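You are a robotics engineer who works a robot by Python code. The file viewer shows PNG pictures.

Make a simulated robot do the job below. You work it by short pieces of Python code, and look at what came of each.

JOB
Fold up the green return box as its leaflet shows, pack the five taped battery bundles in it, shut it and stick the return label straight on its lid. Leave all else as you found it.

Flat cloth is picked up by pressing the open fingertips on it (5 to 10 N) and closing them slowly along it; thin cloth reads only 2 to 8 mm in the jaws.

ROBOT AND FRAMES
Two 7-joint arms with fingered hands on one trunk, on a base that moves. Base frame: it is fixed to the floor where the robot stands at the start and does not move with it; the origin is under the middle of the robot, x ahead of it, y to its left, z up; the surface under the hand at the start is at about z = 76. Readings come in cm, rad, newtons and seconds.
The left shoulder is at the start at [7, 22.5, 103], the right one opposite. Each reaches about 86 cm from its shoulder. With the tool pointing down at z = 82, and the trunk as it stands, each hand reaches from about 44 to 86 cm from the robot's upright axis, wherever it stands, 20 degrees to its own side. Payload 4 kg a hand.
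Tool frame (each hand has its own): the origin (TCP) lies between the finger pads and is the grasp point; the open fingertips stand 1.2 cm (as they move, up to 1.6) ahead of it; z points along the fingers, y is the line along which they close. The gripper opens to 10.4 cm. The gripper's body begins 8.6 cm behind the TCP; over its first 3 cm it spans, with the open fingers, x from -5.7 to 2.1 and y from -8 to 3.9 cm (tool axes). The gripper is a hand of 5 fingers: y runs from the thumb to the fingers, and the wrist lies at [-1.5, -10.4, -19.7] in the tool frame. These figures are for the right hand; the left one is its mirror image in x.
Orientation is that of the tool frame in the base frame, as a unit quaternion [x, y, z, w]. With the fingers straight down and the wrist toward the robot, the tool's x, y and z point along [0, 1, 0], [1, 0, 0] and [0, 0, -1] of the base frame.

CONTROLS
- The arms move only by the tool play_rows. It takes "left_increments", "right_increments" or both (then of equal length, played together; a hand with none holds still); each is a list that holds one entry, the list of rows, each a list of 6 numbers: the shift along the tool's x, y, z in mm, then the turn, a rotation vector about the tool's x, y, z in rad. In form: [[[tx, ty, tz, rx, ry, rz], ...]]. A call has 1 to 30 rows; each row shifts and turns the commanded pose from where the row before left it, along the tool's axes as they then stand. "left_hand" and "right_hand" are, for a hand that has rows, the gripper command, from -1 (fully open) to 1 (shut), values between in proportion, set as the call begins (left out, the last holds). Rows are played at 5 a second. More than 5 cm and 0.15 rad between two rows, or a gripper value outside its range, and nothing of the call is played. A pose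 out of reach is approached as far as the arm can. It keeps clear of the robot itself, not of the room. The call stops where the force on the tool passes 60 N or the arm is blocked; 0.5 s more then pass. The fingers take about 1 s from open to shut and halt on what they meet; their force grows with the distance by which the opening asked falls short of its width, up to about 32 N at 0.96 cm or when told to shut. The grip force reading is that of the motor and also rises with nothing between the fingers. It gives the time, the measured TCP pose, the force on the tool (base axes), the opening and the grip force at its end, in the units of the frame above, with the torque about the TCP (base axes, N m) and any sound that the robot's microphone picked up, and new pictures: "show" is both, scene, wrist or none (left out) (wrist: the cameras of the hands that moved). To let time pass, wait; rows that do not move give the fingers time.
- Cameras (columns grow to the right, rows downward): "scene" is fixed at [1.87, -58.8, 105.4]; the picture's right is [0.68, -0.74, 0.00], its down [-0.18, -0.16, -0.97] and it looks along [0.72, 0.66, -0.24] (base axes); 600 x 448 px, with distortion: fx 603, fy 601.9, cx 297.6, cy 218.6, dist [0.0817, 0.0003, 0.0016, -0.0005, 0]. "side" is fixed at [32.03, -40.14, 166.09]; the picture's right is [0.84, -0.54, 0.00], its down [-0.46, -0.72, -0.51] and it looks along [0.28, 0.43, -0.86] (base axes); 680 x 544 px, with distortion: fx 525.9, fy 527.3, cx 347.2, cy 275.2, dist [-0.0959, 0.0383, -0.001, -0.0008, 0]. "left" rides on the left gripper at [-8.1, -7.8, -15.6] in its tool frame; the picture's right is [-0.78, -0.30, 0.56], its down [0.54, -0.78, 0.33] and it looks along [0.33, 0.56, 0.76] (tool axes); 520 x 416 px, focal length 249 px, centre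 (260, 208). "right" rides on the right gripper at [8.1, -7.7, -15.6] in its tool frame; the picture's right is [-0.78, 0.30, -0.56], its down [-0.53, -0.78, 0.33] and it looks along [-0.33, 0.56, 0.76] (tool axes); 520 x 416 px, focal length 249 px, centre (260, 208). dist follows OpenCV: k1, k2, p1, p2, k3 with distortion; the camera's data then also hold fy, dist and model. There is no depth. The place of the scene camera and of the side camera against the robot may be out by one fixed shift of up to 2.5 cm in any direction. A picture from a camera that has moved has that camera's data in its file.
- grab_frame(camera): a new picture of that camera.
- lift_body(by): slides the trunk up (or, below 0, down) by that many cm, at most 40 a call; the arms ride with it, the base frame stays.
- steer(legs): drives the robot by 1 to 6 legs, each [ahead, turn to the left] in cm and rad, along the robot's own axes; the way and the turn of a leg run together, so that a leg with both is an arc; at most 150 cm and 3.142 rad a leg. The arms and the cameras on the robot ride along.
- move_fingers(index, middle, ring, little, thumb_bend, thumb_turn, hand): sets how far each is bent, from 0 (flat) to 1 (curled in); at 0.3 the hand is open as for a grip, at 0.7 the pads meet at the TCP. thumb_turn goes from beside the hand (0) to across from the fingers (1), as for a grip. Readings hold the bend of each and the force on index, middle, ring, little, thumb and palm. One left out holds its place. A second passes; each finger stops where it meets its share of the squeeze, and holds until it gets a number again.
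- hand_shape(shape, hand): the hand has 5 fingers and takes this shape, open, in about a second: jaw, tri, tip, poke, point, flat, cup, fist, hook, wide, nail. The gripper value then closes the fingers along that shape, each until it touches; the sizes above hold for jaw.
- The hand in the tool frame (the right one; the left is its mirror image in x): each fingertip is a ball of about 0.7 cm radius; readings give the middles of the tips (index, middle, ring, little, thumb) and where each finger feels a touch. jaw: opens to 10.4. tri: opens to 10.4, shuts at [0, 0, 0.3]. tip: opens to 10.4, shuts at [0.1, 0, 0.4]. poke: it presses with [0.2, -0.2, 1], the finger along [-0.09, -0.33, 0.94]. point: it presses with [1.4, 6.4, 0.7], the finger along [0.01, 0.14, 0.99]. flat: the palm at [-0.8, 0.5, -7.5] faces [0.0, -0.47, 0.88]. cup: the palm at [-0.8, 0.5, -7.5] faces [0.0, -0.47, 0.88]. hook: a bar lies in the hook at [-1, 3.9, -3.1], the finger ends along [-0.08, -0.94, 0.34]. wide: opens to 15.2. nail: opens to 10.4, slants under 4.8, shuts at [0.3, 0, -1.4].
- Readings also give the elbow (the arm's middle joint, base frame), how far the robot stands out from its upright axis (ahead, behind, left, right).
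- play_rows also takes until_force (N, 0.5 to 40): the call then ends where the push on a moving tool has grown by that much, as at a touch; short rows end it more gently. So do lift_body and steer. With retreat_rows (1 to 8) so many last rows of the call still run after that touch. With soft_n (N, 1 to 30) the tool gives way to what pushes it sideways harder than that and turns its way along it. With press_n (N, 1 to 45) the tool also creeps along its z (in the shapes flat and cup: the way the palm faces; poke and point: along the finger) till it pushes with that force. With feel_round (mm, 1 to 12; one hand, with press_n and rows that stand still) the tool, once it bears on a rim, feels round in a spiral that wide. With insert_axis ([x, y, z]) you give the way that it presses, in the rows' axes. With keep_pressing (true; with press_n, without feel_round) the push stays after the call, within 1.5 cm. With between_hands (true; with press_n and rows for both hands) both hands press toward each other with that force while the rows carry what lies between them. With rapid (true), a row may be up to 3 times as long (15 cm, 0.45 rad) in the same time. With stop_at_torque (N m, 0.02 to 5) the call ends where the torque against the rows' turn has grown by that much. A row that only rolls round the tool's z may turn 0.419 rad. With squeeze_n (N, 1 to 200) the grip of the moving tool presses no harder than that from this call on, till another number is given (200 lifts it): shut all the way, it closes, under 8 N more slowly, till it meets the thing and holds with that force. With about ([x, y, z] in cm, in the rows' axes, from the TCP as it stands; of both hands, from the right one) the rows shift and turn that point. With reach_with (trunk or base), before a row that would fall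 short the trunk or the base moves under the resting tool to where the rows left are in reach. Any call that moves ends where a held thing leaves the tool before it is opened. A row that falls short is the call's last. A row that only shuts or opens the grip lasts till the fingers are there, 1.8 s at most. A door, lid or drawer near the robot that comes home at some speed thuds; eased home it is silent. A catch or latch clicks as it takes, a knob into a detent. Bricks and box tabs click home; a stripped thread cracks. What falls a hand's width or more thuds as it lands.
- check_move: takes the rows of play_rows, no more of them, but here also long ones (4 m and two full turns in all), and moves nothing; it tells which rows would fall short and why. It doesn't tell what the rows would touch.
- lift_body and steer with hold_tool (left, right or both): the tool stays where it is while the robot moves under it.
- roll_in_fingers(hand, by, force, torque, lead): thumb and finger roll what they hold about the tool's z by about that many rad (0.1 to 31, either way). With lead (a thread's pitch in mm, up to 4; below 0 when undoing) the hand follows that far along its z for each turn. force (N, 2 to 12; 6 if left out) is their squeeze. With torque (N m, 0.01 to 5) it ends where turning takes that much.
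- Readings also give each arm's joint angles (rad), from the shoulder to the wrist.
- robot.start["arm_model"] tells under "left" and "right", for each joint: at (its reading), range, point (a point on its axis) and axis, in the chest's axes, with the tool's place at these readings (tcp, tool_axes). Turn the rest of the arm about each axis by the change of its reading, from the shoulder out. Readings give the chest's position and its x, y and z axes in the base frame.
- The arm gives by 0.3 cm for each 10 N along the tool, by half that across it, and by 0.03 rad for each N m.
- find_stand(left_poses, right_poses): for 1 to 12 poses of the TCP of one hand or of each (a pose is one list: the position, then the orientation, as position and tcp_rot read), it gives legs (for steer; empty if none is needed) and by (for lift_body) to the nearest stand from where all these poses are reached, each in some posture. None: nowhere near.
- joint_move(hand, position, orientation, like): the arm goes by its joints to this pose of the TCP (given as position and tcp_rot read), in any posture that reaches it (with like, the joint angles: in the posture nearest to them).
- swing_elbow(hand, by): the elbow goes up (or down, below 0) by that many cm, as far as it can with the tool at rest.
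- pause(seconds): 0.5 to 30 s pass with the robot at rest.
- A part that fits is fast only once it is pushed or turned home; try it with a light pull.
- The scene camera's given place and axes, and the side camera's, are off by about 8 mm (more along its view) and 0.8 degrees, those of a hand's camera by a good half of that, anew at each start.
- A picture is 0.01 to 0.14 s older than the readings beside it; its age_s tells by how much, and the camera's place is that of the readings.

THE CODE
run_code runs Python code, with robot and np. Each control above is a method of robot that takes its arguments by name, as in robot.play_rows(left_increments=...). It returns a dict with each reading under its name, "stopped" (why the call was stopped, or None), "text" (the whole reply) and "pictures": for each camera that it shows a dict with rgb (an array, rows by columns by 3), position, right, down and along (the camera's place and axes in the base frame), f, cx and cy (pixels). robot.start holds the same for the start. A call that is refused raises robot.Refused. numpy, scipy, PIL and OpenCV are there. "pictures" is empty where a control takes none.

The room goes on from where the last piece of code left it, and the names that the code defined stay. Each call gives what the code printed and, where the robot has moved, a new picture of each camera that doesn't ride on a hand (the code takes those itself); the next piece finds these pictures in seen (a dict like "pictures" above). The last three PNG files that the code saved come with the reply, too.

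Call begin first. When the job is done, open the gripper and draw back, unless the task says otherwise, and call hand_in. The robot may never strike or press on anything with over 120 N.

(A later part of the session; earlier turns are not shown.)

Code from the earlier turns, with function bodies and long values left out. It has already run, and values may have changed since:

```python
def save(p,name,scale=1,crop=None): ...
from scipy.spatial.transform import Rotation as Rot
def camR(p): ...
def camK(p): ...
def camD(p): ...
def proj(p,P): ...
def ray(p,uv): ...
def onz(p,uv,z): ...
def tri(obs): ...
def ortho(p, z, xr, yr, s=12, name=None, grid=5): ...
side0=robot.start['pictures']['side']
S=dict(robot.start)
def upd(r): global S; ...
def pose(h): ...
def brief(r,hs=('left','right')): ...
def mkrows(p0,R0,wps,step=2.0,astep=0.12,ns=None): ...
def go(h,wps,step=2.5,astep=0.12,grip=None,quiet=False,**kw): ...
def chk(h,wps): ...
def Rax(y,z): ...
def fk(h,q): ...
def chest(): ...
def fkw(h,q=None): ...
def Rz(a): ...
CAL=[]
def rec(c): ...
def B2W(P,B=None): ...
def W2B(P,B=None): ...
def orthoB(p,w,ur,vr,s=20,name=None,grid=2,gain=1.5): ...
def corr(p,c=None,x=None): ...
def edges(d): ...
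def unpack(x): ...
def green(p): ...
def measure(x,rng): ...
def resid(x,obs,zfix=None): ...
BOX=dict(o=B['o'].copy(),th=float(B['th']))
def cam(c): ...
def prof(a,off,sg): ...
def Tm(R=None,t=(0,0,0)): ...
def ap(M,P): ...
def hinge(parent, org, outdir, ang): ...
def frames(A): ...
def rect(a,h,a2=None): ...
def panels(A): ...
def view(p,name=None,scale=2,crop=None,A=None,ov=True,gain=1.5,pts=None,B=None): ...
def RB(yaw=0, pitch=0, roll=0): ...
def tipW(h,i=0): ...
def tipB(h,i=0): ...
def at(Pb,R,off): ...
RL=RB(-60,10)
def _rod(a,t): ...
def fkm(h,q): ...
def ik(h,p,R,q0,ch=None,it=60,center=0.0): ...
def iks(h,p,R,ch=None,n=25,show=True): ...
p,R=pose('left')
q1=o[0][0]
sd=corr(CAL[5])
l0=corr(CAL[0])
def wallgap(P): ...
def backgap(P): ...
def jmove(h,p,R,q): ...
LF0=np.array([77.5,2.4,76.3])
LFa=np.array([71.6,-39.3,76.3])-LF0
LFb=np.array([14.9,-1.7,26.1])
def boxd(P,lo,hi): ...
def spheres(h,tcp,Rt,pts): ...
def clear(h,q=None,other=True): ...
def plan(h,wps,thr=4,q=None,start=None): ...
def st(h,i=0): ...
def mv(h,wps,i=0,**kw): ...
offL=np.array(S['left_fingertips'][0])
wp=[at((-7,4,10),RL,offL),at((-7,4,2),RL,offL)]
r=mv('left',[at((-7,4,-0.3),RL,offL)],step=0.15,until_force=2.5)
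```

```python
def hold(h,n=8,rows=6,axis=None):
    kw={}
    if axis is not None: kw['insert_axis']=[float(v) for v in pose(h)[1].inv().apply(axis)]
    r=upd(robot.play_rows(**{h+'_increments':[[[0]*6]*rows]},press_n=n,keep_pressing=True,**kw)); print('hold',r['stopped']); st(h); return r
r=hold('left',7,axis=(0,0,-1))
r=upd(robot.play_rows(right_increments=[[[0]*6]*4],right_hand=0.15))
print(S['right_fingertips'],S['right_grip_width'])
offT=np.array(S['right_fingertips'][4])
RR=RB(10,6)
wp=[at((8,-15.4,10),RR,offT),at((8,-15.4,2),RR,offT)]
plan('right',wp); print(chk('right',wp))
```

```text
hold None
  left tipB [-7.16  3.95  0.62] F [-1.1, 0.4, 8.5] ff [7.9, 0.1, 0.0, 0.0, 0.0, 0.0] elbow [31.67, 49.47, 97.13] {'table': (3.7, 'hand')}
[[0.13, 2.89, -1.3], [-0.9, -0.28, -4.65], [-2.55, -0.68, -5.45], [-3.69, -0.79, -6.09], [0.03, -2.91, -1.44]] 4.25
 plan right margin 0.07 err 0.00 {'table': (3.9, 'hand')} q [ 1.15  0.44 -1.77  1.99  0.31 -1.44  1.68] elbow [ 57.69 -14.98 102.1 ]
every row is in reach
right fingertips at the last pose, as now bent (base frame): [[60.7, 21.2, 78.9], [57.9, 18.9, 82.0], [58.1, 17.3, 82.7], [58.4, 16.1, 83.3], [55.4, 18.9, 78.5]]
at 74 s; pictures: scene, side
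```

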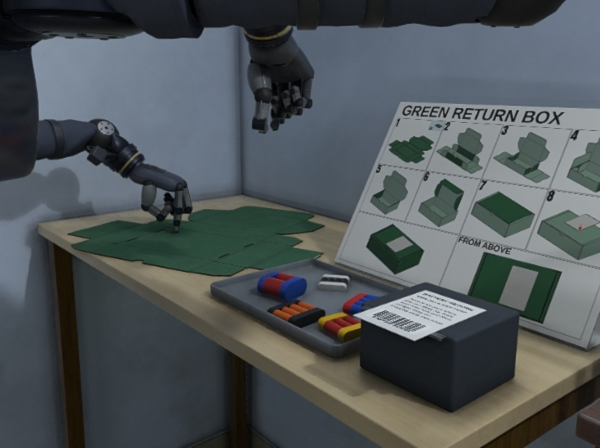

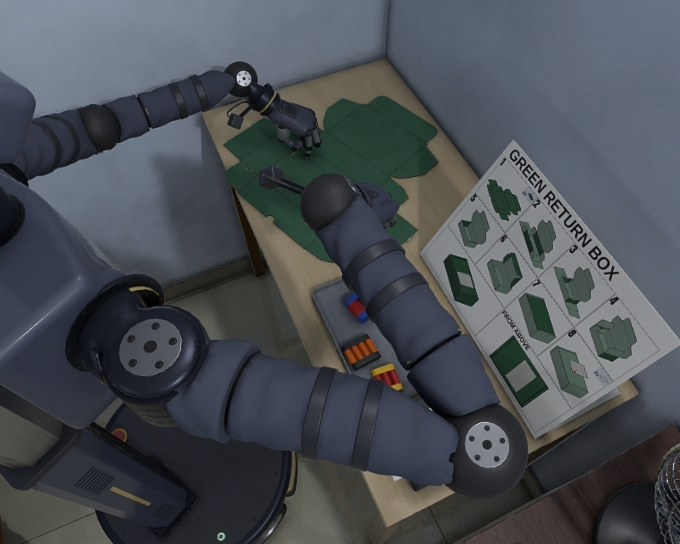

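```python
r=mv('right',wp,i=4)
r=mv('right',[at((8,-15.4,0),RR,offT)],i=4,step=0.15,until_force=2)
print(S['right_fingertips'],tipB('right',0))
def look(cams=('scene','left','right'),ov=True,A=None,ctr=(0,0,3),half=None,sc=None):
    global P_
    P_={}
    for c in cams:
        p=cam(c); P_[c]=p
        if c=='scene': view(p,'v_scene.png',3.5,(40,90,380,320),A,ov)
        elif c=='side': view(p,'v_side.png',4,(190,60,470,290),A,ov)
        else: view(p,'v_%s.png'%c,2.2,None,A,ov)
look(ov=False)
```

```text
right tipB [  7.72 -15.78   2.13] F [0.2, -0.7, 0.2] ff [0.1, 0.1, 0.0, 0.0, 0.1, 0.0] elbow [57.74, -14.67, 101.83] {}
  ! stopped in row 15 (right hand): the force on the tool changed by as much as was asked; the commanded pose now lies on the row's line, as far along as the tool got ["stopped in row 15 (right hand): the force on the tool changed by as much as was asked; the commanded pose now lies on the row's line, as far along as the tool got"]
  right tipB [  8.15 -15.41   0.29] F [-0.4, -0.9, 0.7] ff [0.0, 0.1, 0.0, 0.1, 1.3, 0.0] elbow [57.4, -15.05, 100.94] {'table': (2.4, 'hand')}
[[0.13, 2.89, -1.3], [-0.9, -0.28, -4.65], [-2.55, -0.68, -5.45], [-3.69, -0.79, -6.09], [0.15, -3.03, -1.49]] [ 7.15 -9.58  0.73]
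at 80 s; pictures: scene, side, v_scene.png, v_left.png, v_right.png
```

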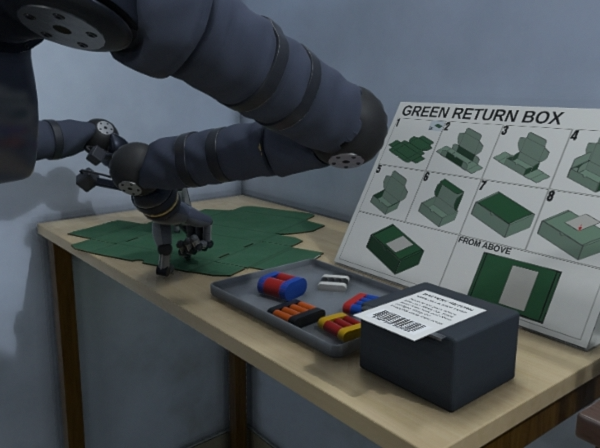

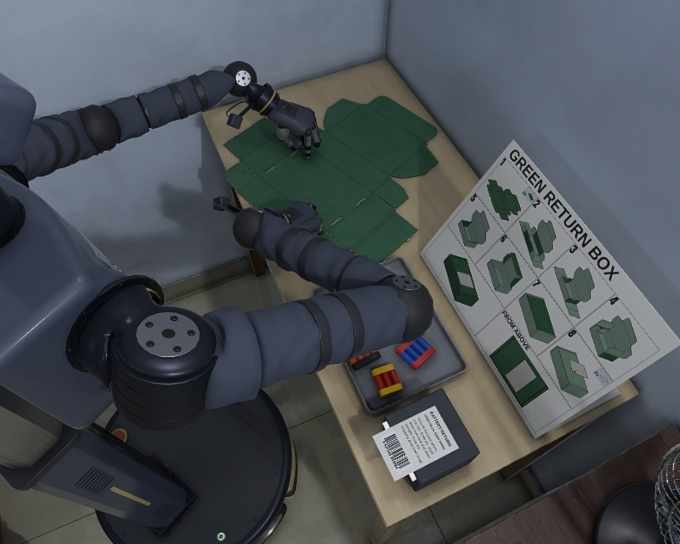

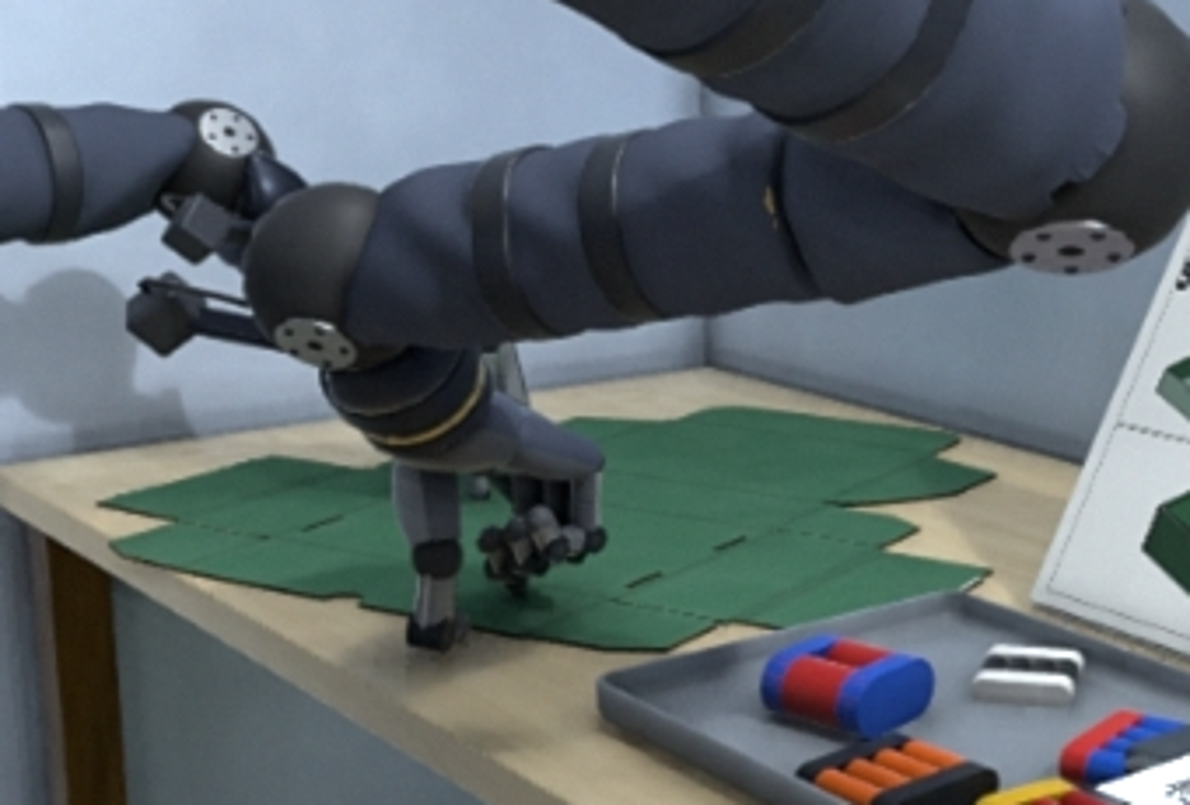

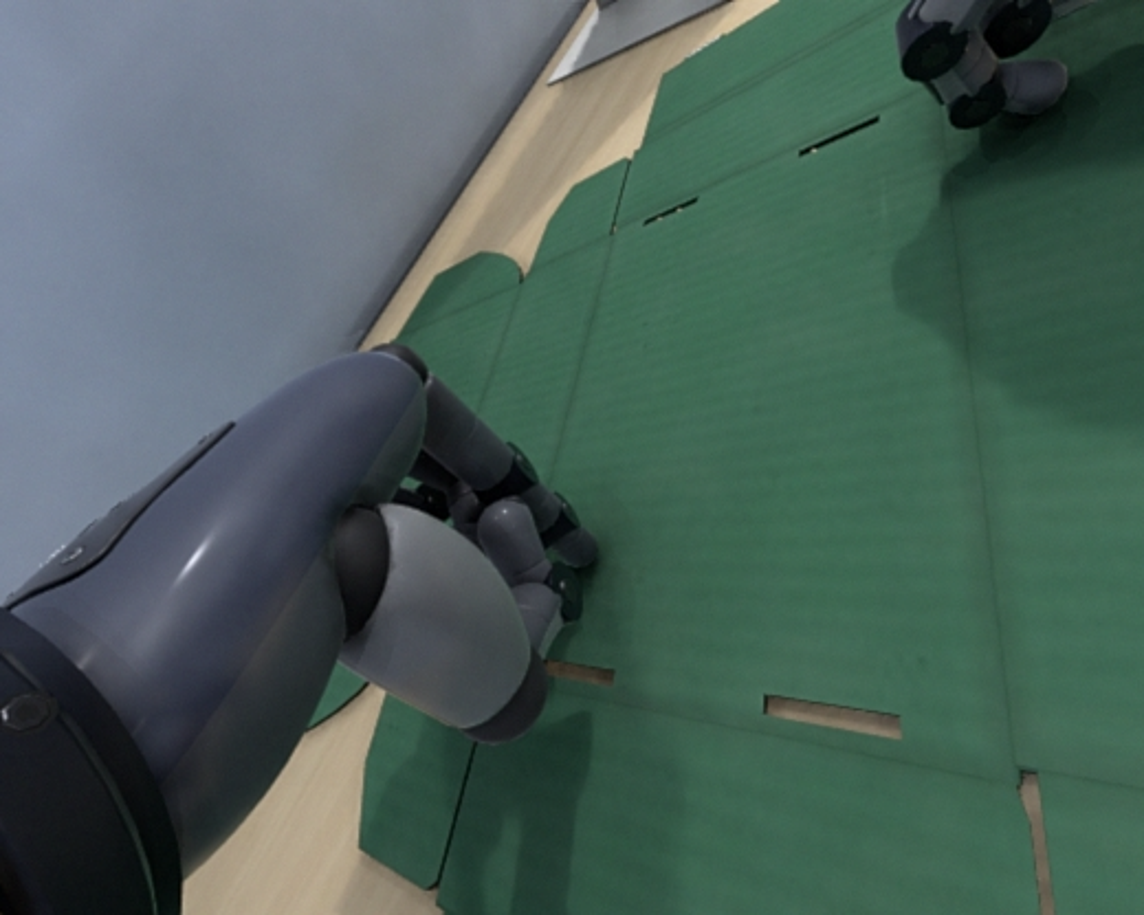

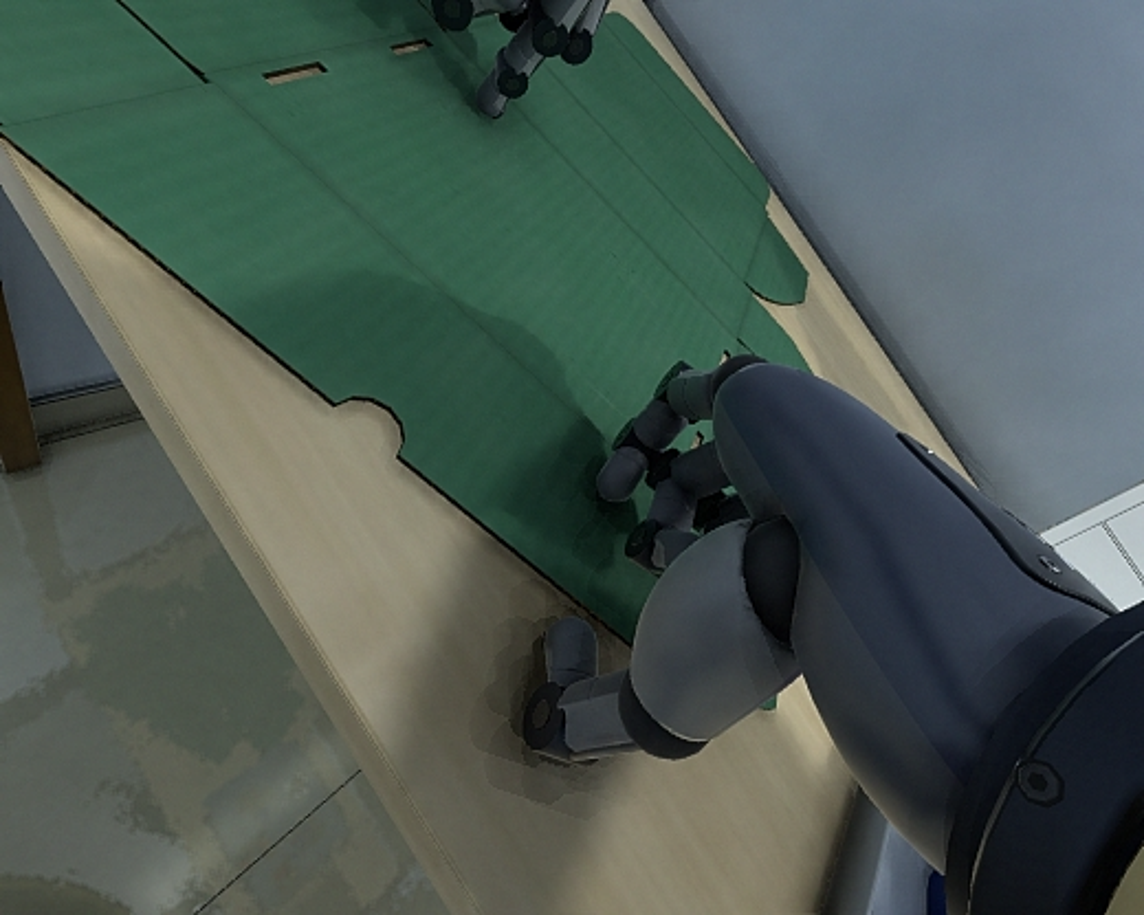

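```python
def rel(h,d,step=0.2,i=0,**kw):
    p,R=pose(h); return mv(h,[(p+B2W(d)-BOX['o'],R)],i=i,step=step,**kw)
def dn(h): return [float(v) for v in pose(h)[1].inv().apply([0,0,-1])]
for k in range(3):
    r=rel('right',(0,0.6,0),i=4,press_n=2,insert_axis=dn('right')); print(S['right_fingertips'][4],S['left_contact_force'])
    if abs(S['right_contact_force'][0])>5: break
look(('scene','right'),ov=False)
```

```text
right tipB [  8.12 -14.56   0.36] F [0.2, 0.2, 0.6] ff [0.1, 0.0, 0.0, 0.0, 0.7, 0.0] elbow [57.57, -15.09, 101.26] {'table': (2.2, 'hand')}
[0.26, -2.85, -1.51] [0.2, 1.1, 6.5]
  right tipB [  8.3  -14.27   0.32] F [-2.9, -1.9, 2.8] ff [0.0, 0.0, 0.0, 0.0, 4.6, 0.0] elbow [57.48, -14.93, 101.22] {'table': (2.3, 'hand')}
[0.04, -3.09, -1.5] [1.4, -1.4, 6.0]
  right tipB [  8.22 -13.58   0.42] F [-1.9, -1.0, -0.3] ff [0.0, 0.0, 0.0, 0.0, 2.2, 0.0] elbow [57.48, -15.24, 101.78] {'table': (2.3, 'hand')}
[0.04, -3.04, -1.52] [1.0, -0.2, 7.0]
at 84 s; pictures: scene, side, v_scene.png, v_right.png
```

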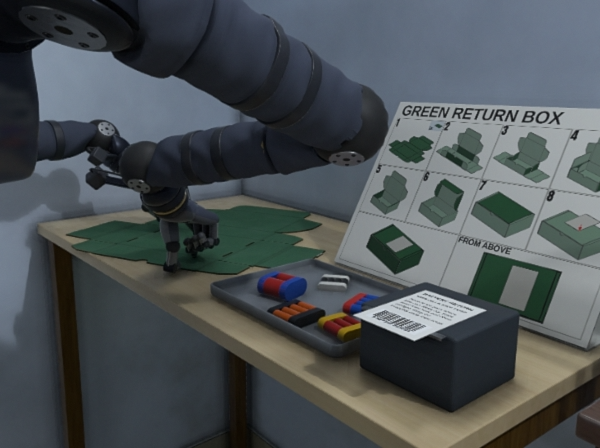

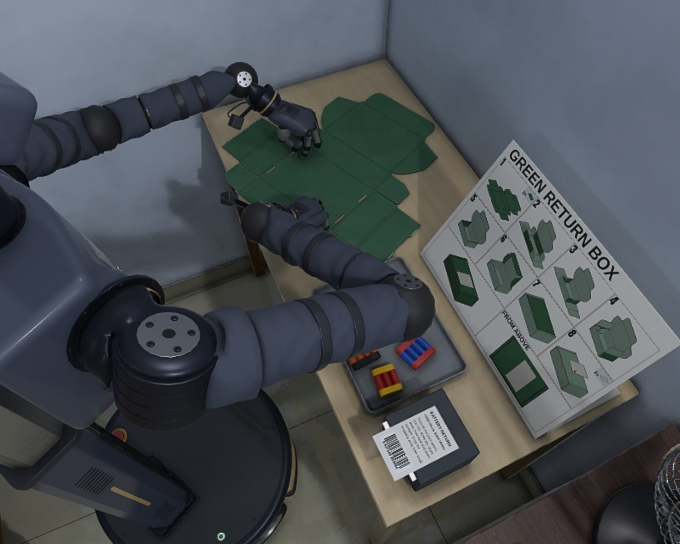

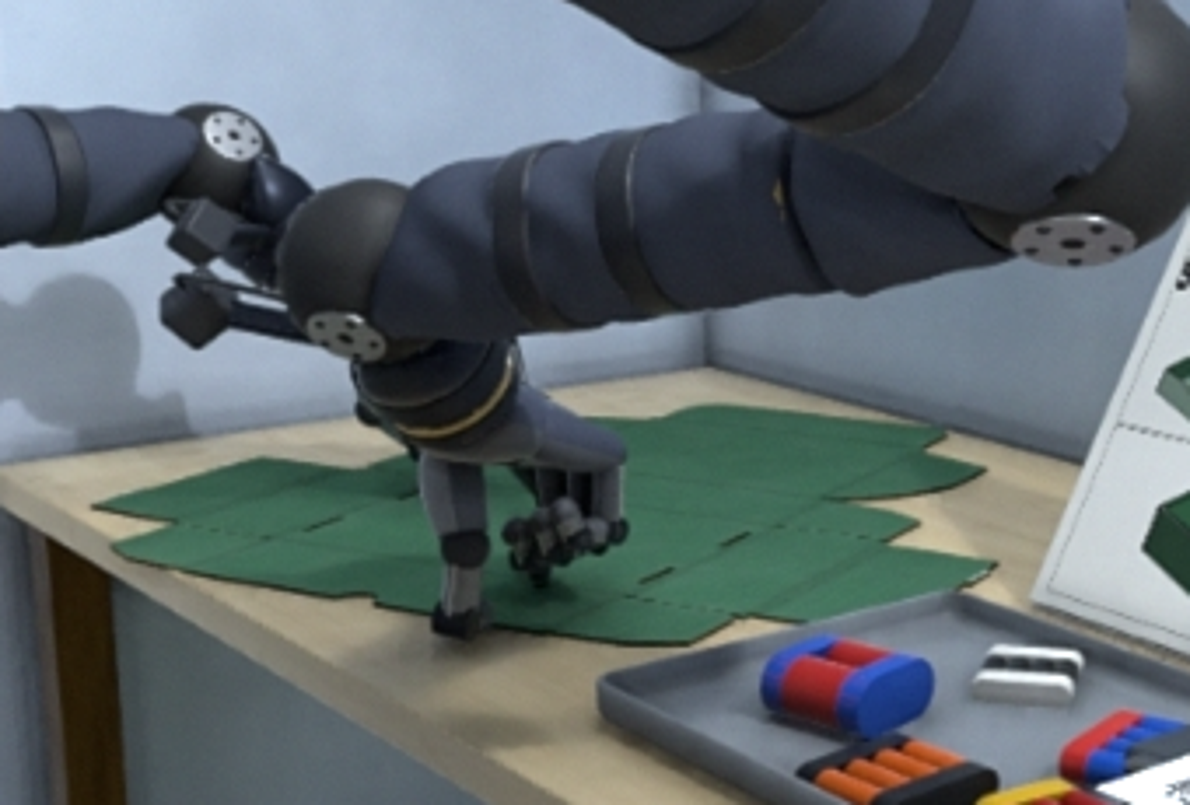

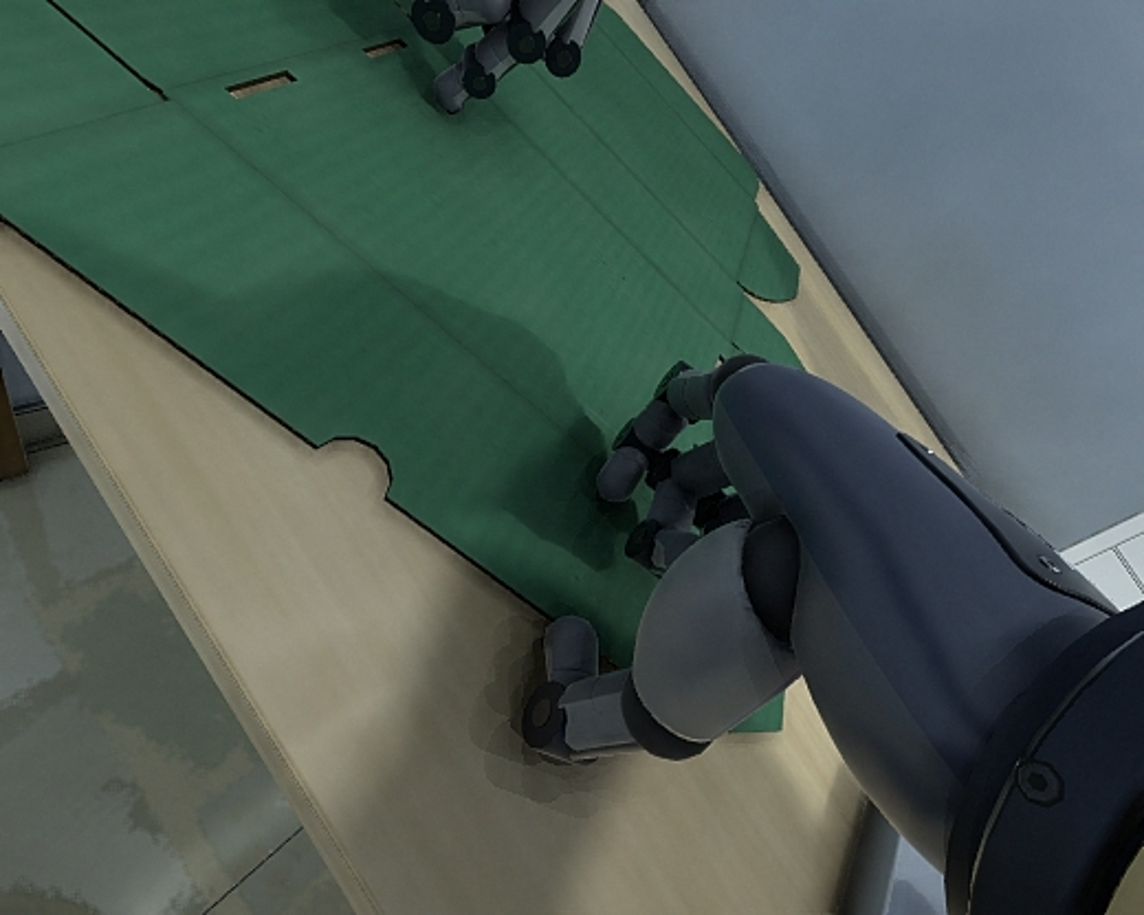

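```python
r=upd(robot.pause(seconds=0.5)); print([ (k,v) for k,v in r.items() if k.startswith('right')])
print([ (k,v) for k,v in r.items() if k.startswith('left') and 'touch' in k])
p=cam('left'); view(p,'a.png',8,(380,0,520,100),ov=False,gain=2.2)
view(P_['right'],'b.png',8,(220,250,330,360),ov=False,gain=2.2)
view(P_['scene'],'c.png',12,(150,230,240,290),ov=False,gain=2.2)
```

```text
[('right_position', [60.34, 20.3, 75.71]), ('right_tcp_rot', [0.548, 0.835, 0.043, 0.03]), ('right_contact_force', [-1.5, -1.3, 0.1]), ('right_mean force', [-1.56, -1.34, -0.29]), ('right_moment', [0.02, -0.03, 0.02]), ('right_grip_width', 4.34), ('right_grasp_force', 0.0), ('right_shape', 'nail'), ('right_bend', [0.62, 0.93, 0.95, 0.96, 0.41, 1.0]), ('right_finger forces', [0.1, 0.0, 0.1, 0.0, 1.7, 0.0]), ('right_fingertips', [[0.13, 2.89, -1.3], [-0.9, -0.28, -4.65], [-2.55, -0.68, -5.45], [-3.69, -0.79, -6.09], [0.04, -3.04, -1.52]]), ('right_touch', [None, None, None, None, [-0.12, -2.4, -0.65]]), ('right_joint angles', [1.136, 0.445, -1.759, 1.909, 0.298, -1.368, 1.649]), ('right_elbow', [57.48, -15.24, 101.78])]
[('left_touch', [[-0.71, -0.75, 0.74], None, None, None, None])]
at 84 s; pictures: scene, side, a.png, b.png, c.png
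```

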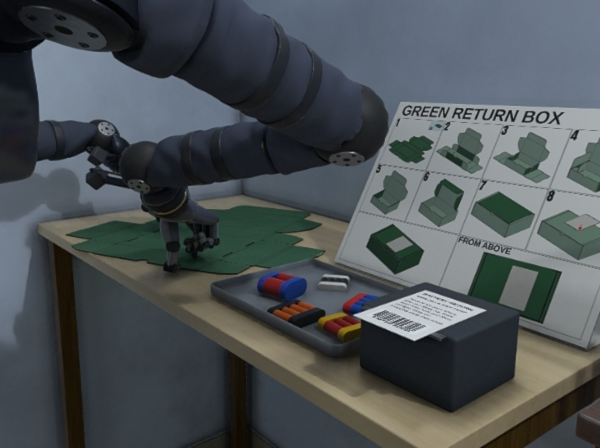

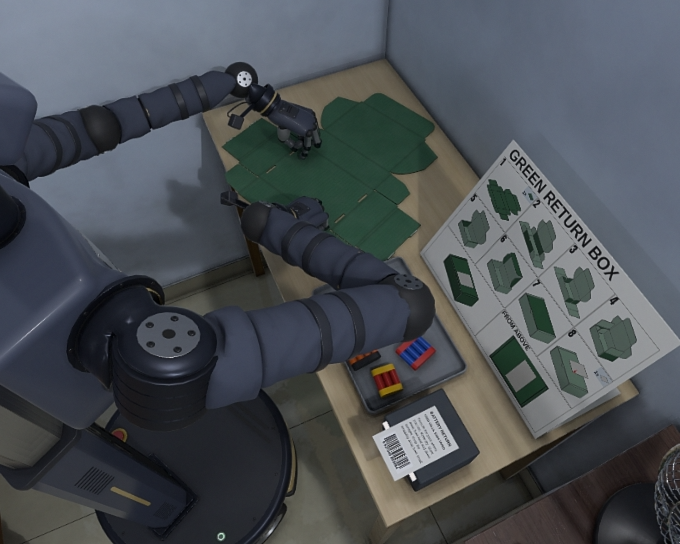

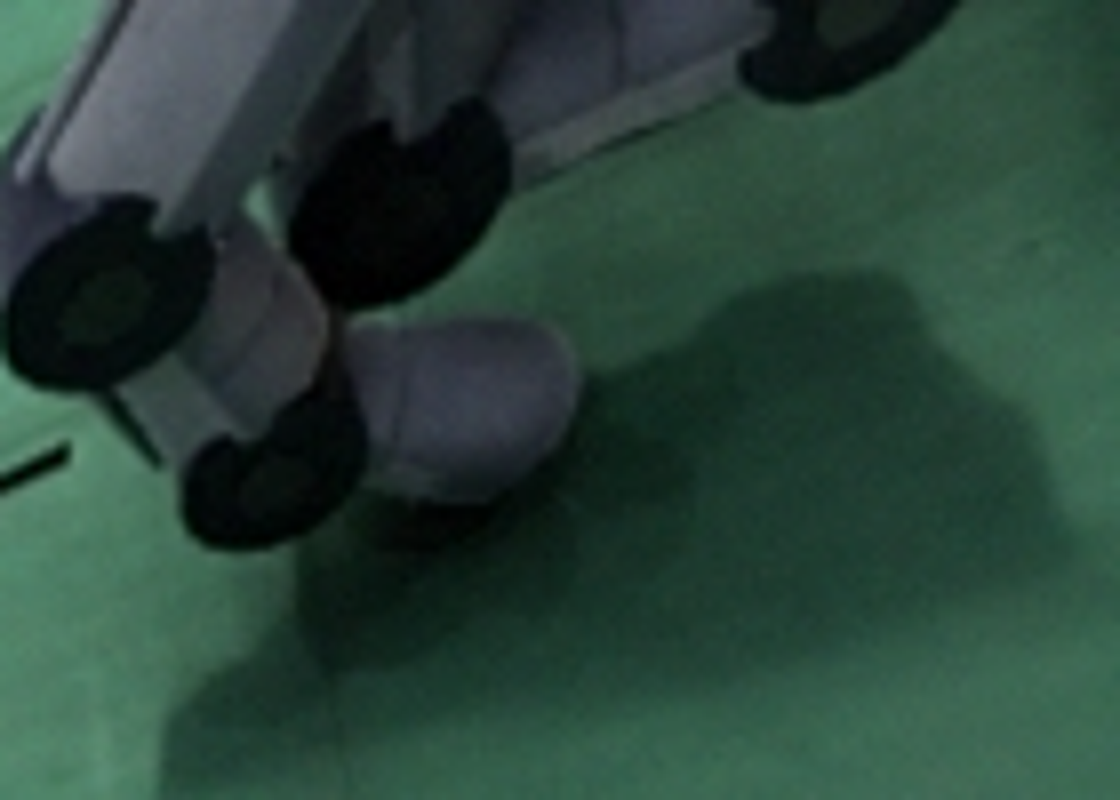

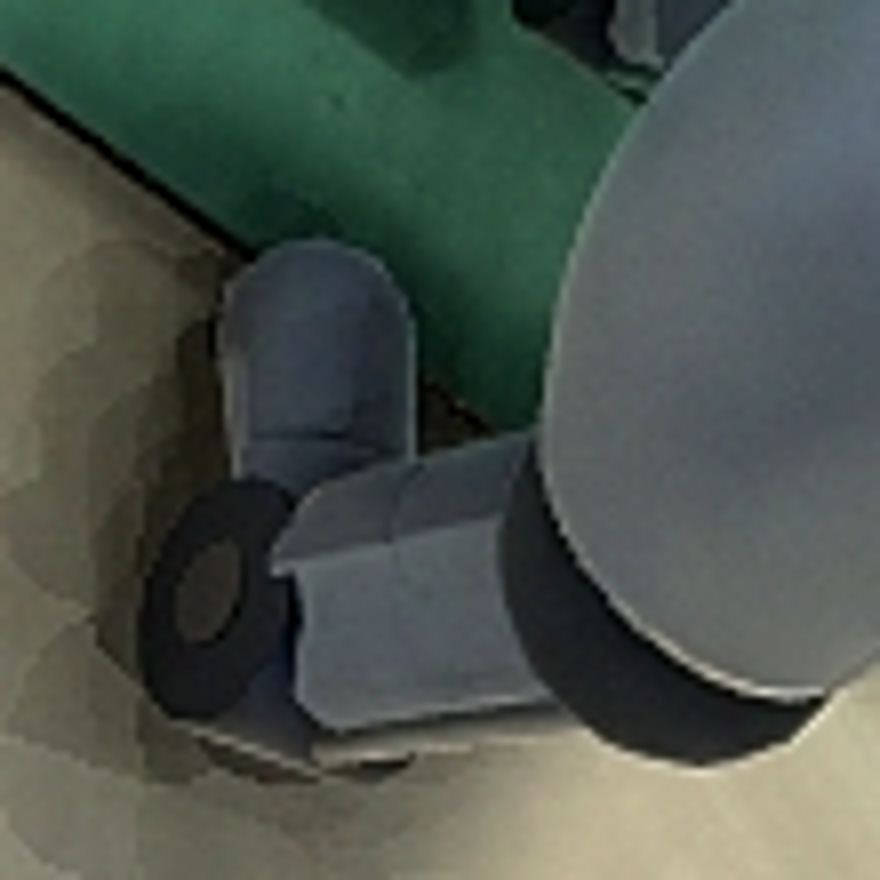

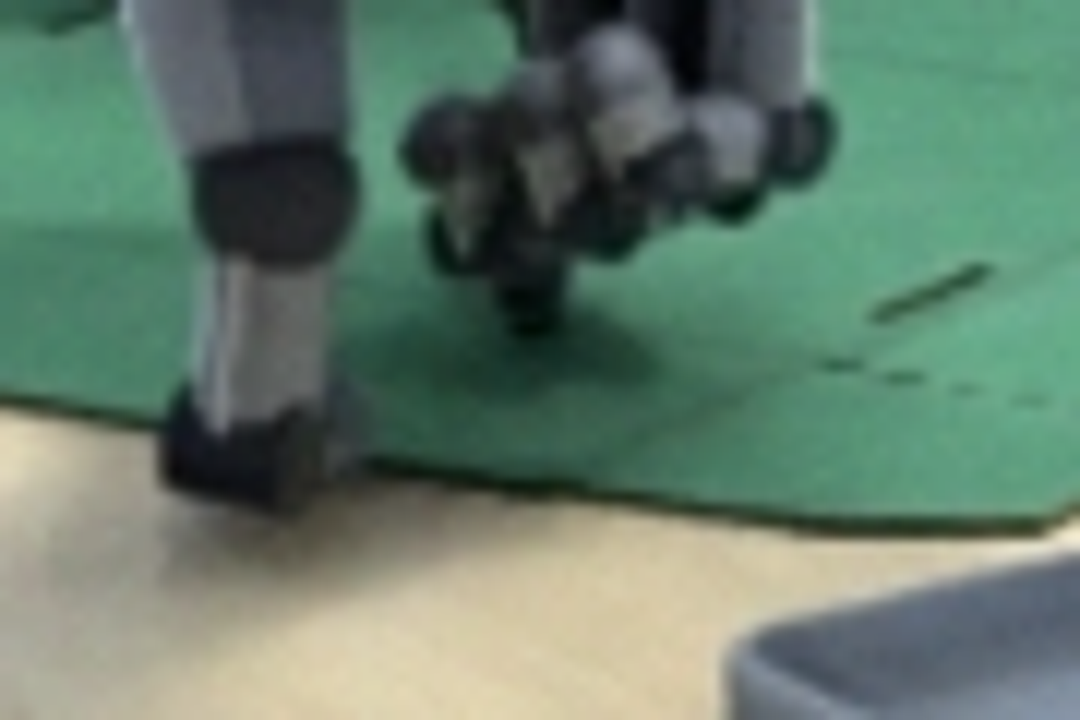

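```python
def tch(h,i):
    t=S.get(h+'_touch',[None]*5)[i]
    if t is None: return None
    p,R=pose(h); return np.round(np.array(t)-S[h+'_fingertips'][i],2),W2B(p+R.apply(t))
r=hold('left',15,axis=(0,0,-1))
for k in range(3):
    r=upd(robot.pause(seconds=0.5)); print(tch('right',4),tch('left',0))
r=rel('right',(0,0.25,0),i=4,press_n=3,insert_axis=dn('right')); print(tch('right',4))
r=rel('right',(0,0.25,0.5),i=4,step=0.15); print(tch('right',4))
look(('scene','right'),ov=False)
```

```text
hold None
  left tipB [-7.85  3.45  0.63] F [2.2, -0.5, 14.6] ff [14.5, 0.0, 0.0, 0.1, 0.0, 0.0] elbow [31.74, 49.14, 96.68] {'table': (3.4, 'hand')}
(array([-0.16,  0.64,  0.87]), array([  8.25, -12.8 ,  -0.36])) (array([-0.39,  0.04,  0.76]), array([-7.5 ,  3.21, -0.11]))
(array([-0.16,  0.64,  0.87]), array([  8.23, -12.81,  -0.35])) (array([-0.24,  0.03,  0.73]), array([-7.56,  3.3 , -0.05]))
(array([-0.16,  0.64,  0.87]), array([  8.23, -12.82,  -0.33])) (array([-0.32,  0.08,  0.77]), array([-7.52,  3.22, -0.07]))
  right tipB [  8.16 -13.53   0.42] F [-4.0, -1.6, 6.1] ff [0.1, 0.1, 0.1, 0.1, 7.7, 0.1] elbow [57.53, -14.74, 101.37] {'table': (2.3, 'hand')}
(array([-0.43, -0.09,  0.92]), array([  8.59, -13.45,  -0.5 ]))
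  right tipB [  8.3  -13.24   0.62] F [-2.1, -1.2, 0.1] ff [0.1, 0.0, 0.0, 0.1, 2.2, 0.0] elbow [57.23, -15.17, 101.77] {'table': (2.6, 'hand')}
(array([-0.24,  0.7 ,  0.8 ]), array([  8.4 , -12.43,  -0.1 ]))
at 89 s; pictures: scene, side, v_scene.png, v_right.png
```

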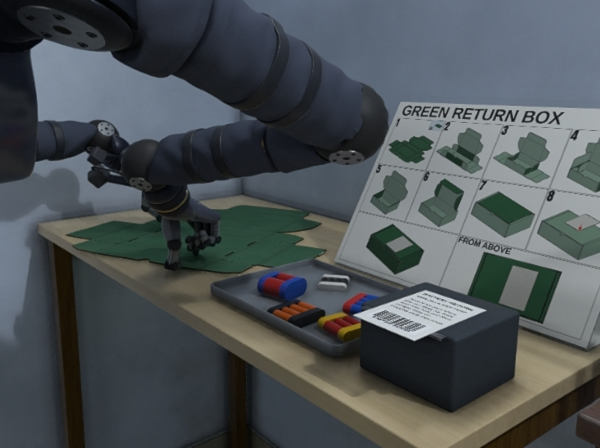

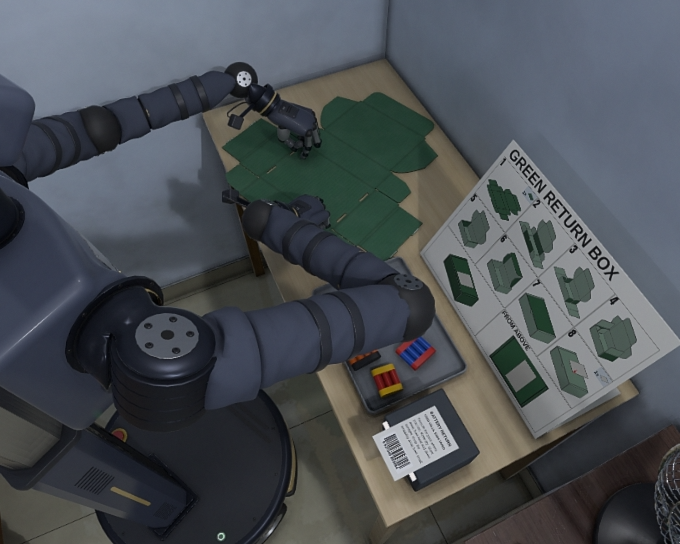

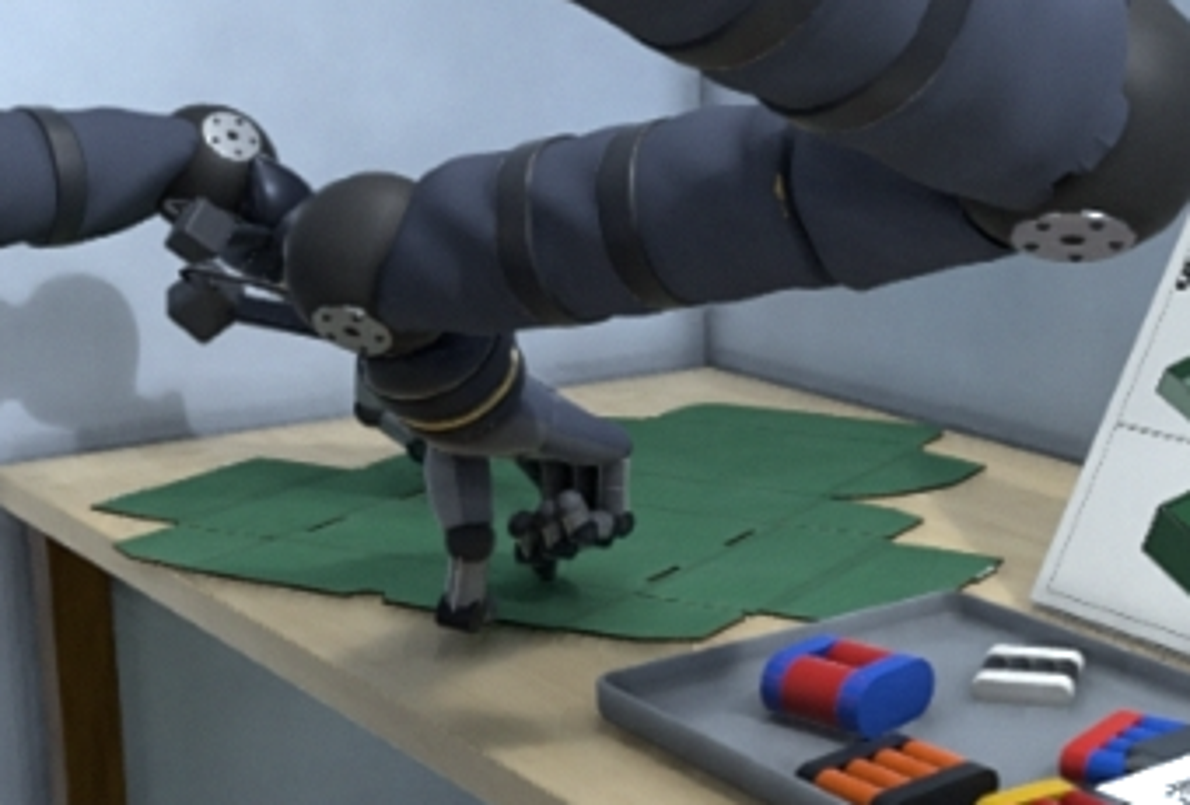

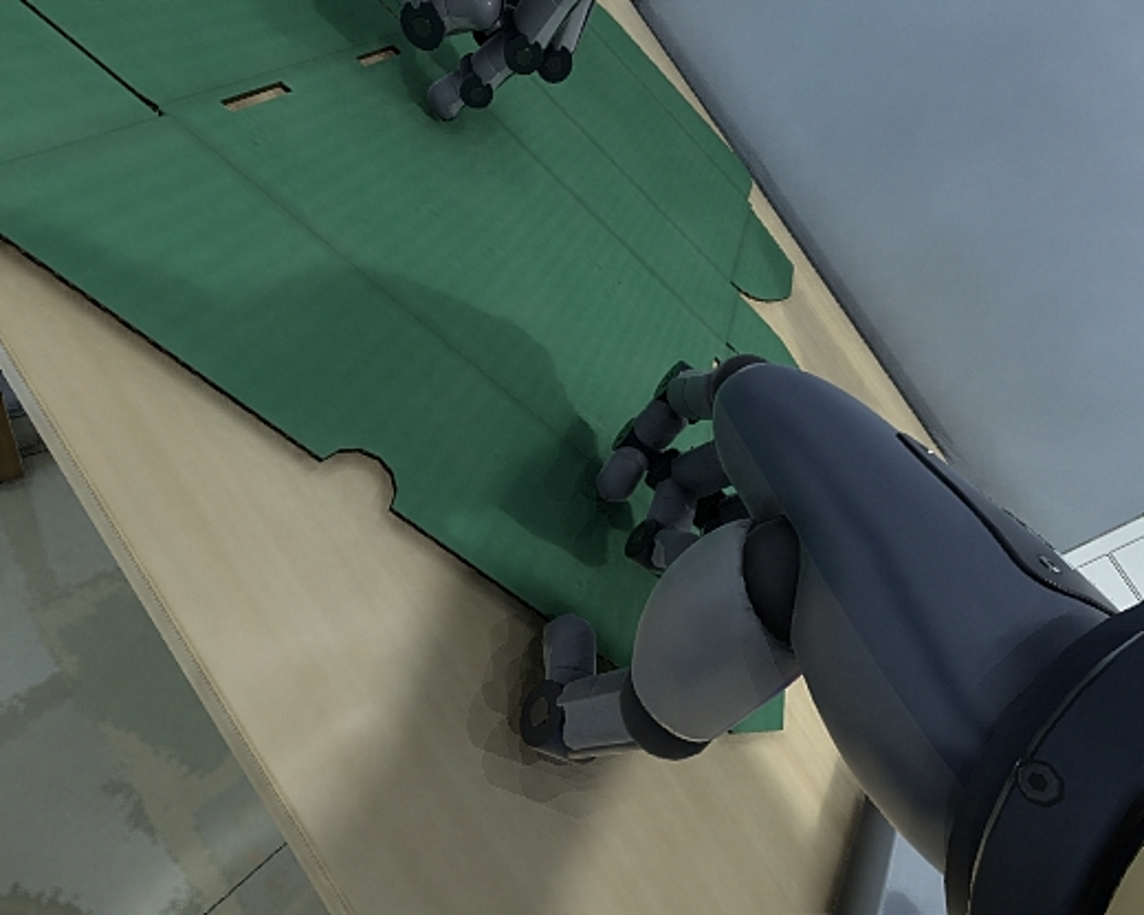

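```python
for d in[(0,0.15,0.6),(0,0.25,0.6),(0,0.4,0.6)]:
    r=rel('right',d,i=4,step=0.2); print(tch('right',4))
look(('scene','right'),ov=False)
```

```text
right tipB [  8.4  -12.97   1.28] F [0.1, 0.6, 0.0] ff [0.1, 0.0, 0.0, 0.1, 0.0, 0.0] elbow [57.85, -15.14, 101.76] {'table': (3.1, 'hand')}
(array([-0.19,  0.54,  0.79]), array([  8.48, -12.33,   0.55]))
  right tipB [  8.5  -12.57   1.66] F [-0.5, 0.0, 0.0] ff [0.0, 0.0, 0.1, 0.0, 0.1, 0.0] elbow [57.91, -15.58, 102.2] {'table': (3.6, 'hand')}
(array([-0.19,  0.54,  0.79]), array([  8.58, -11.93,   0.94]))
  right tipB [  8.28 -12.22   2.35] F [-0.2, 0.3, -0.2] ff [0.1, 0.0, 0.0, 0.0, 0.1, 0.0] elbow [57.67, -15.4, 102.35] {}
(array([-0.19,  0.54,  0.79]), array([  8.36, -11.58,   1.62]))
at 94 s; pictures: scene, side, v_scene.png, v_right.png
```

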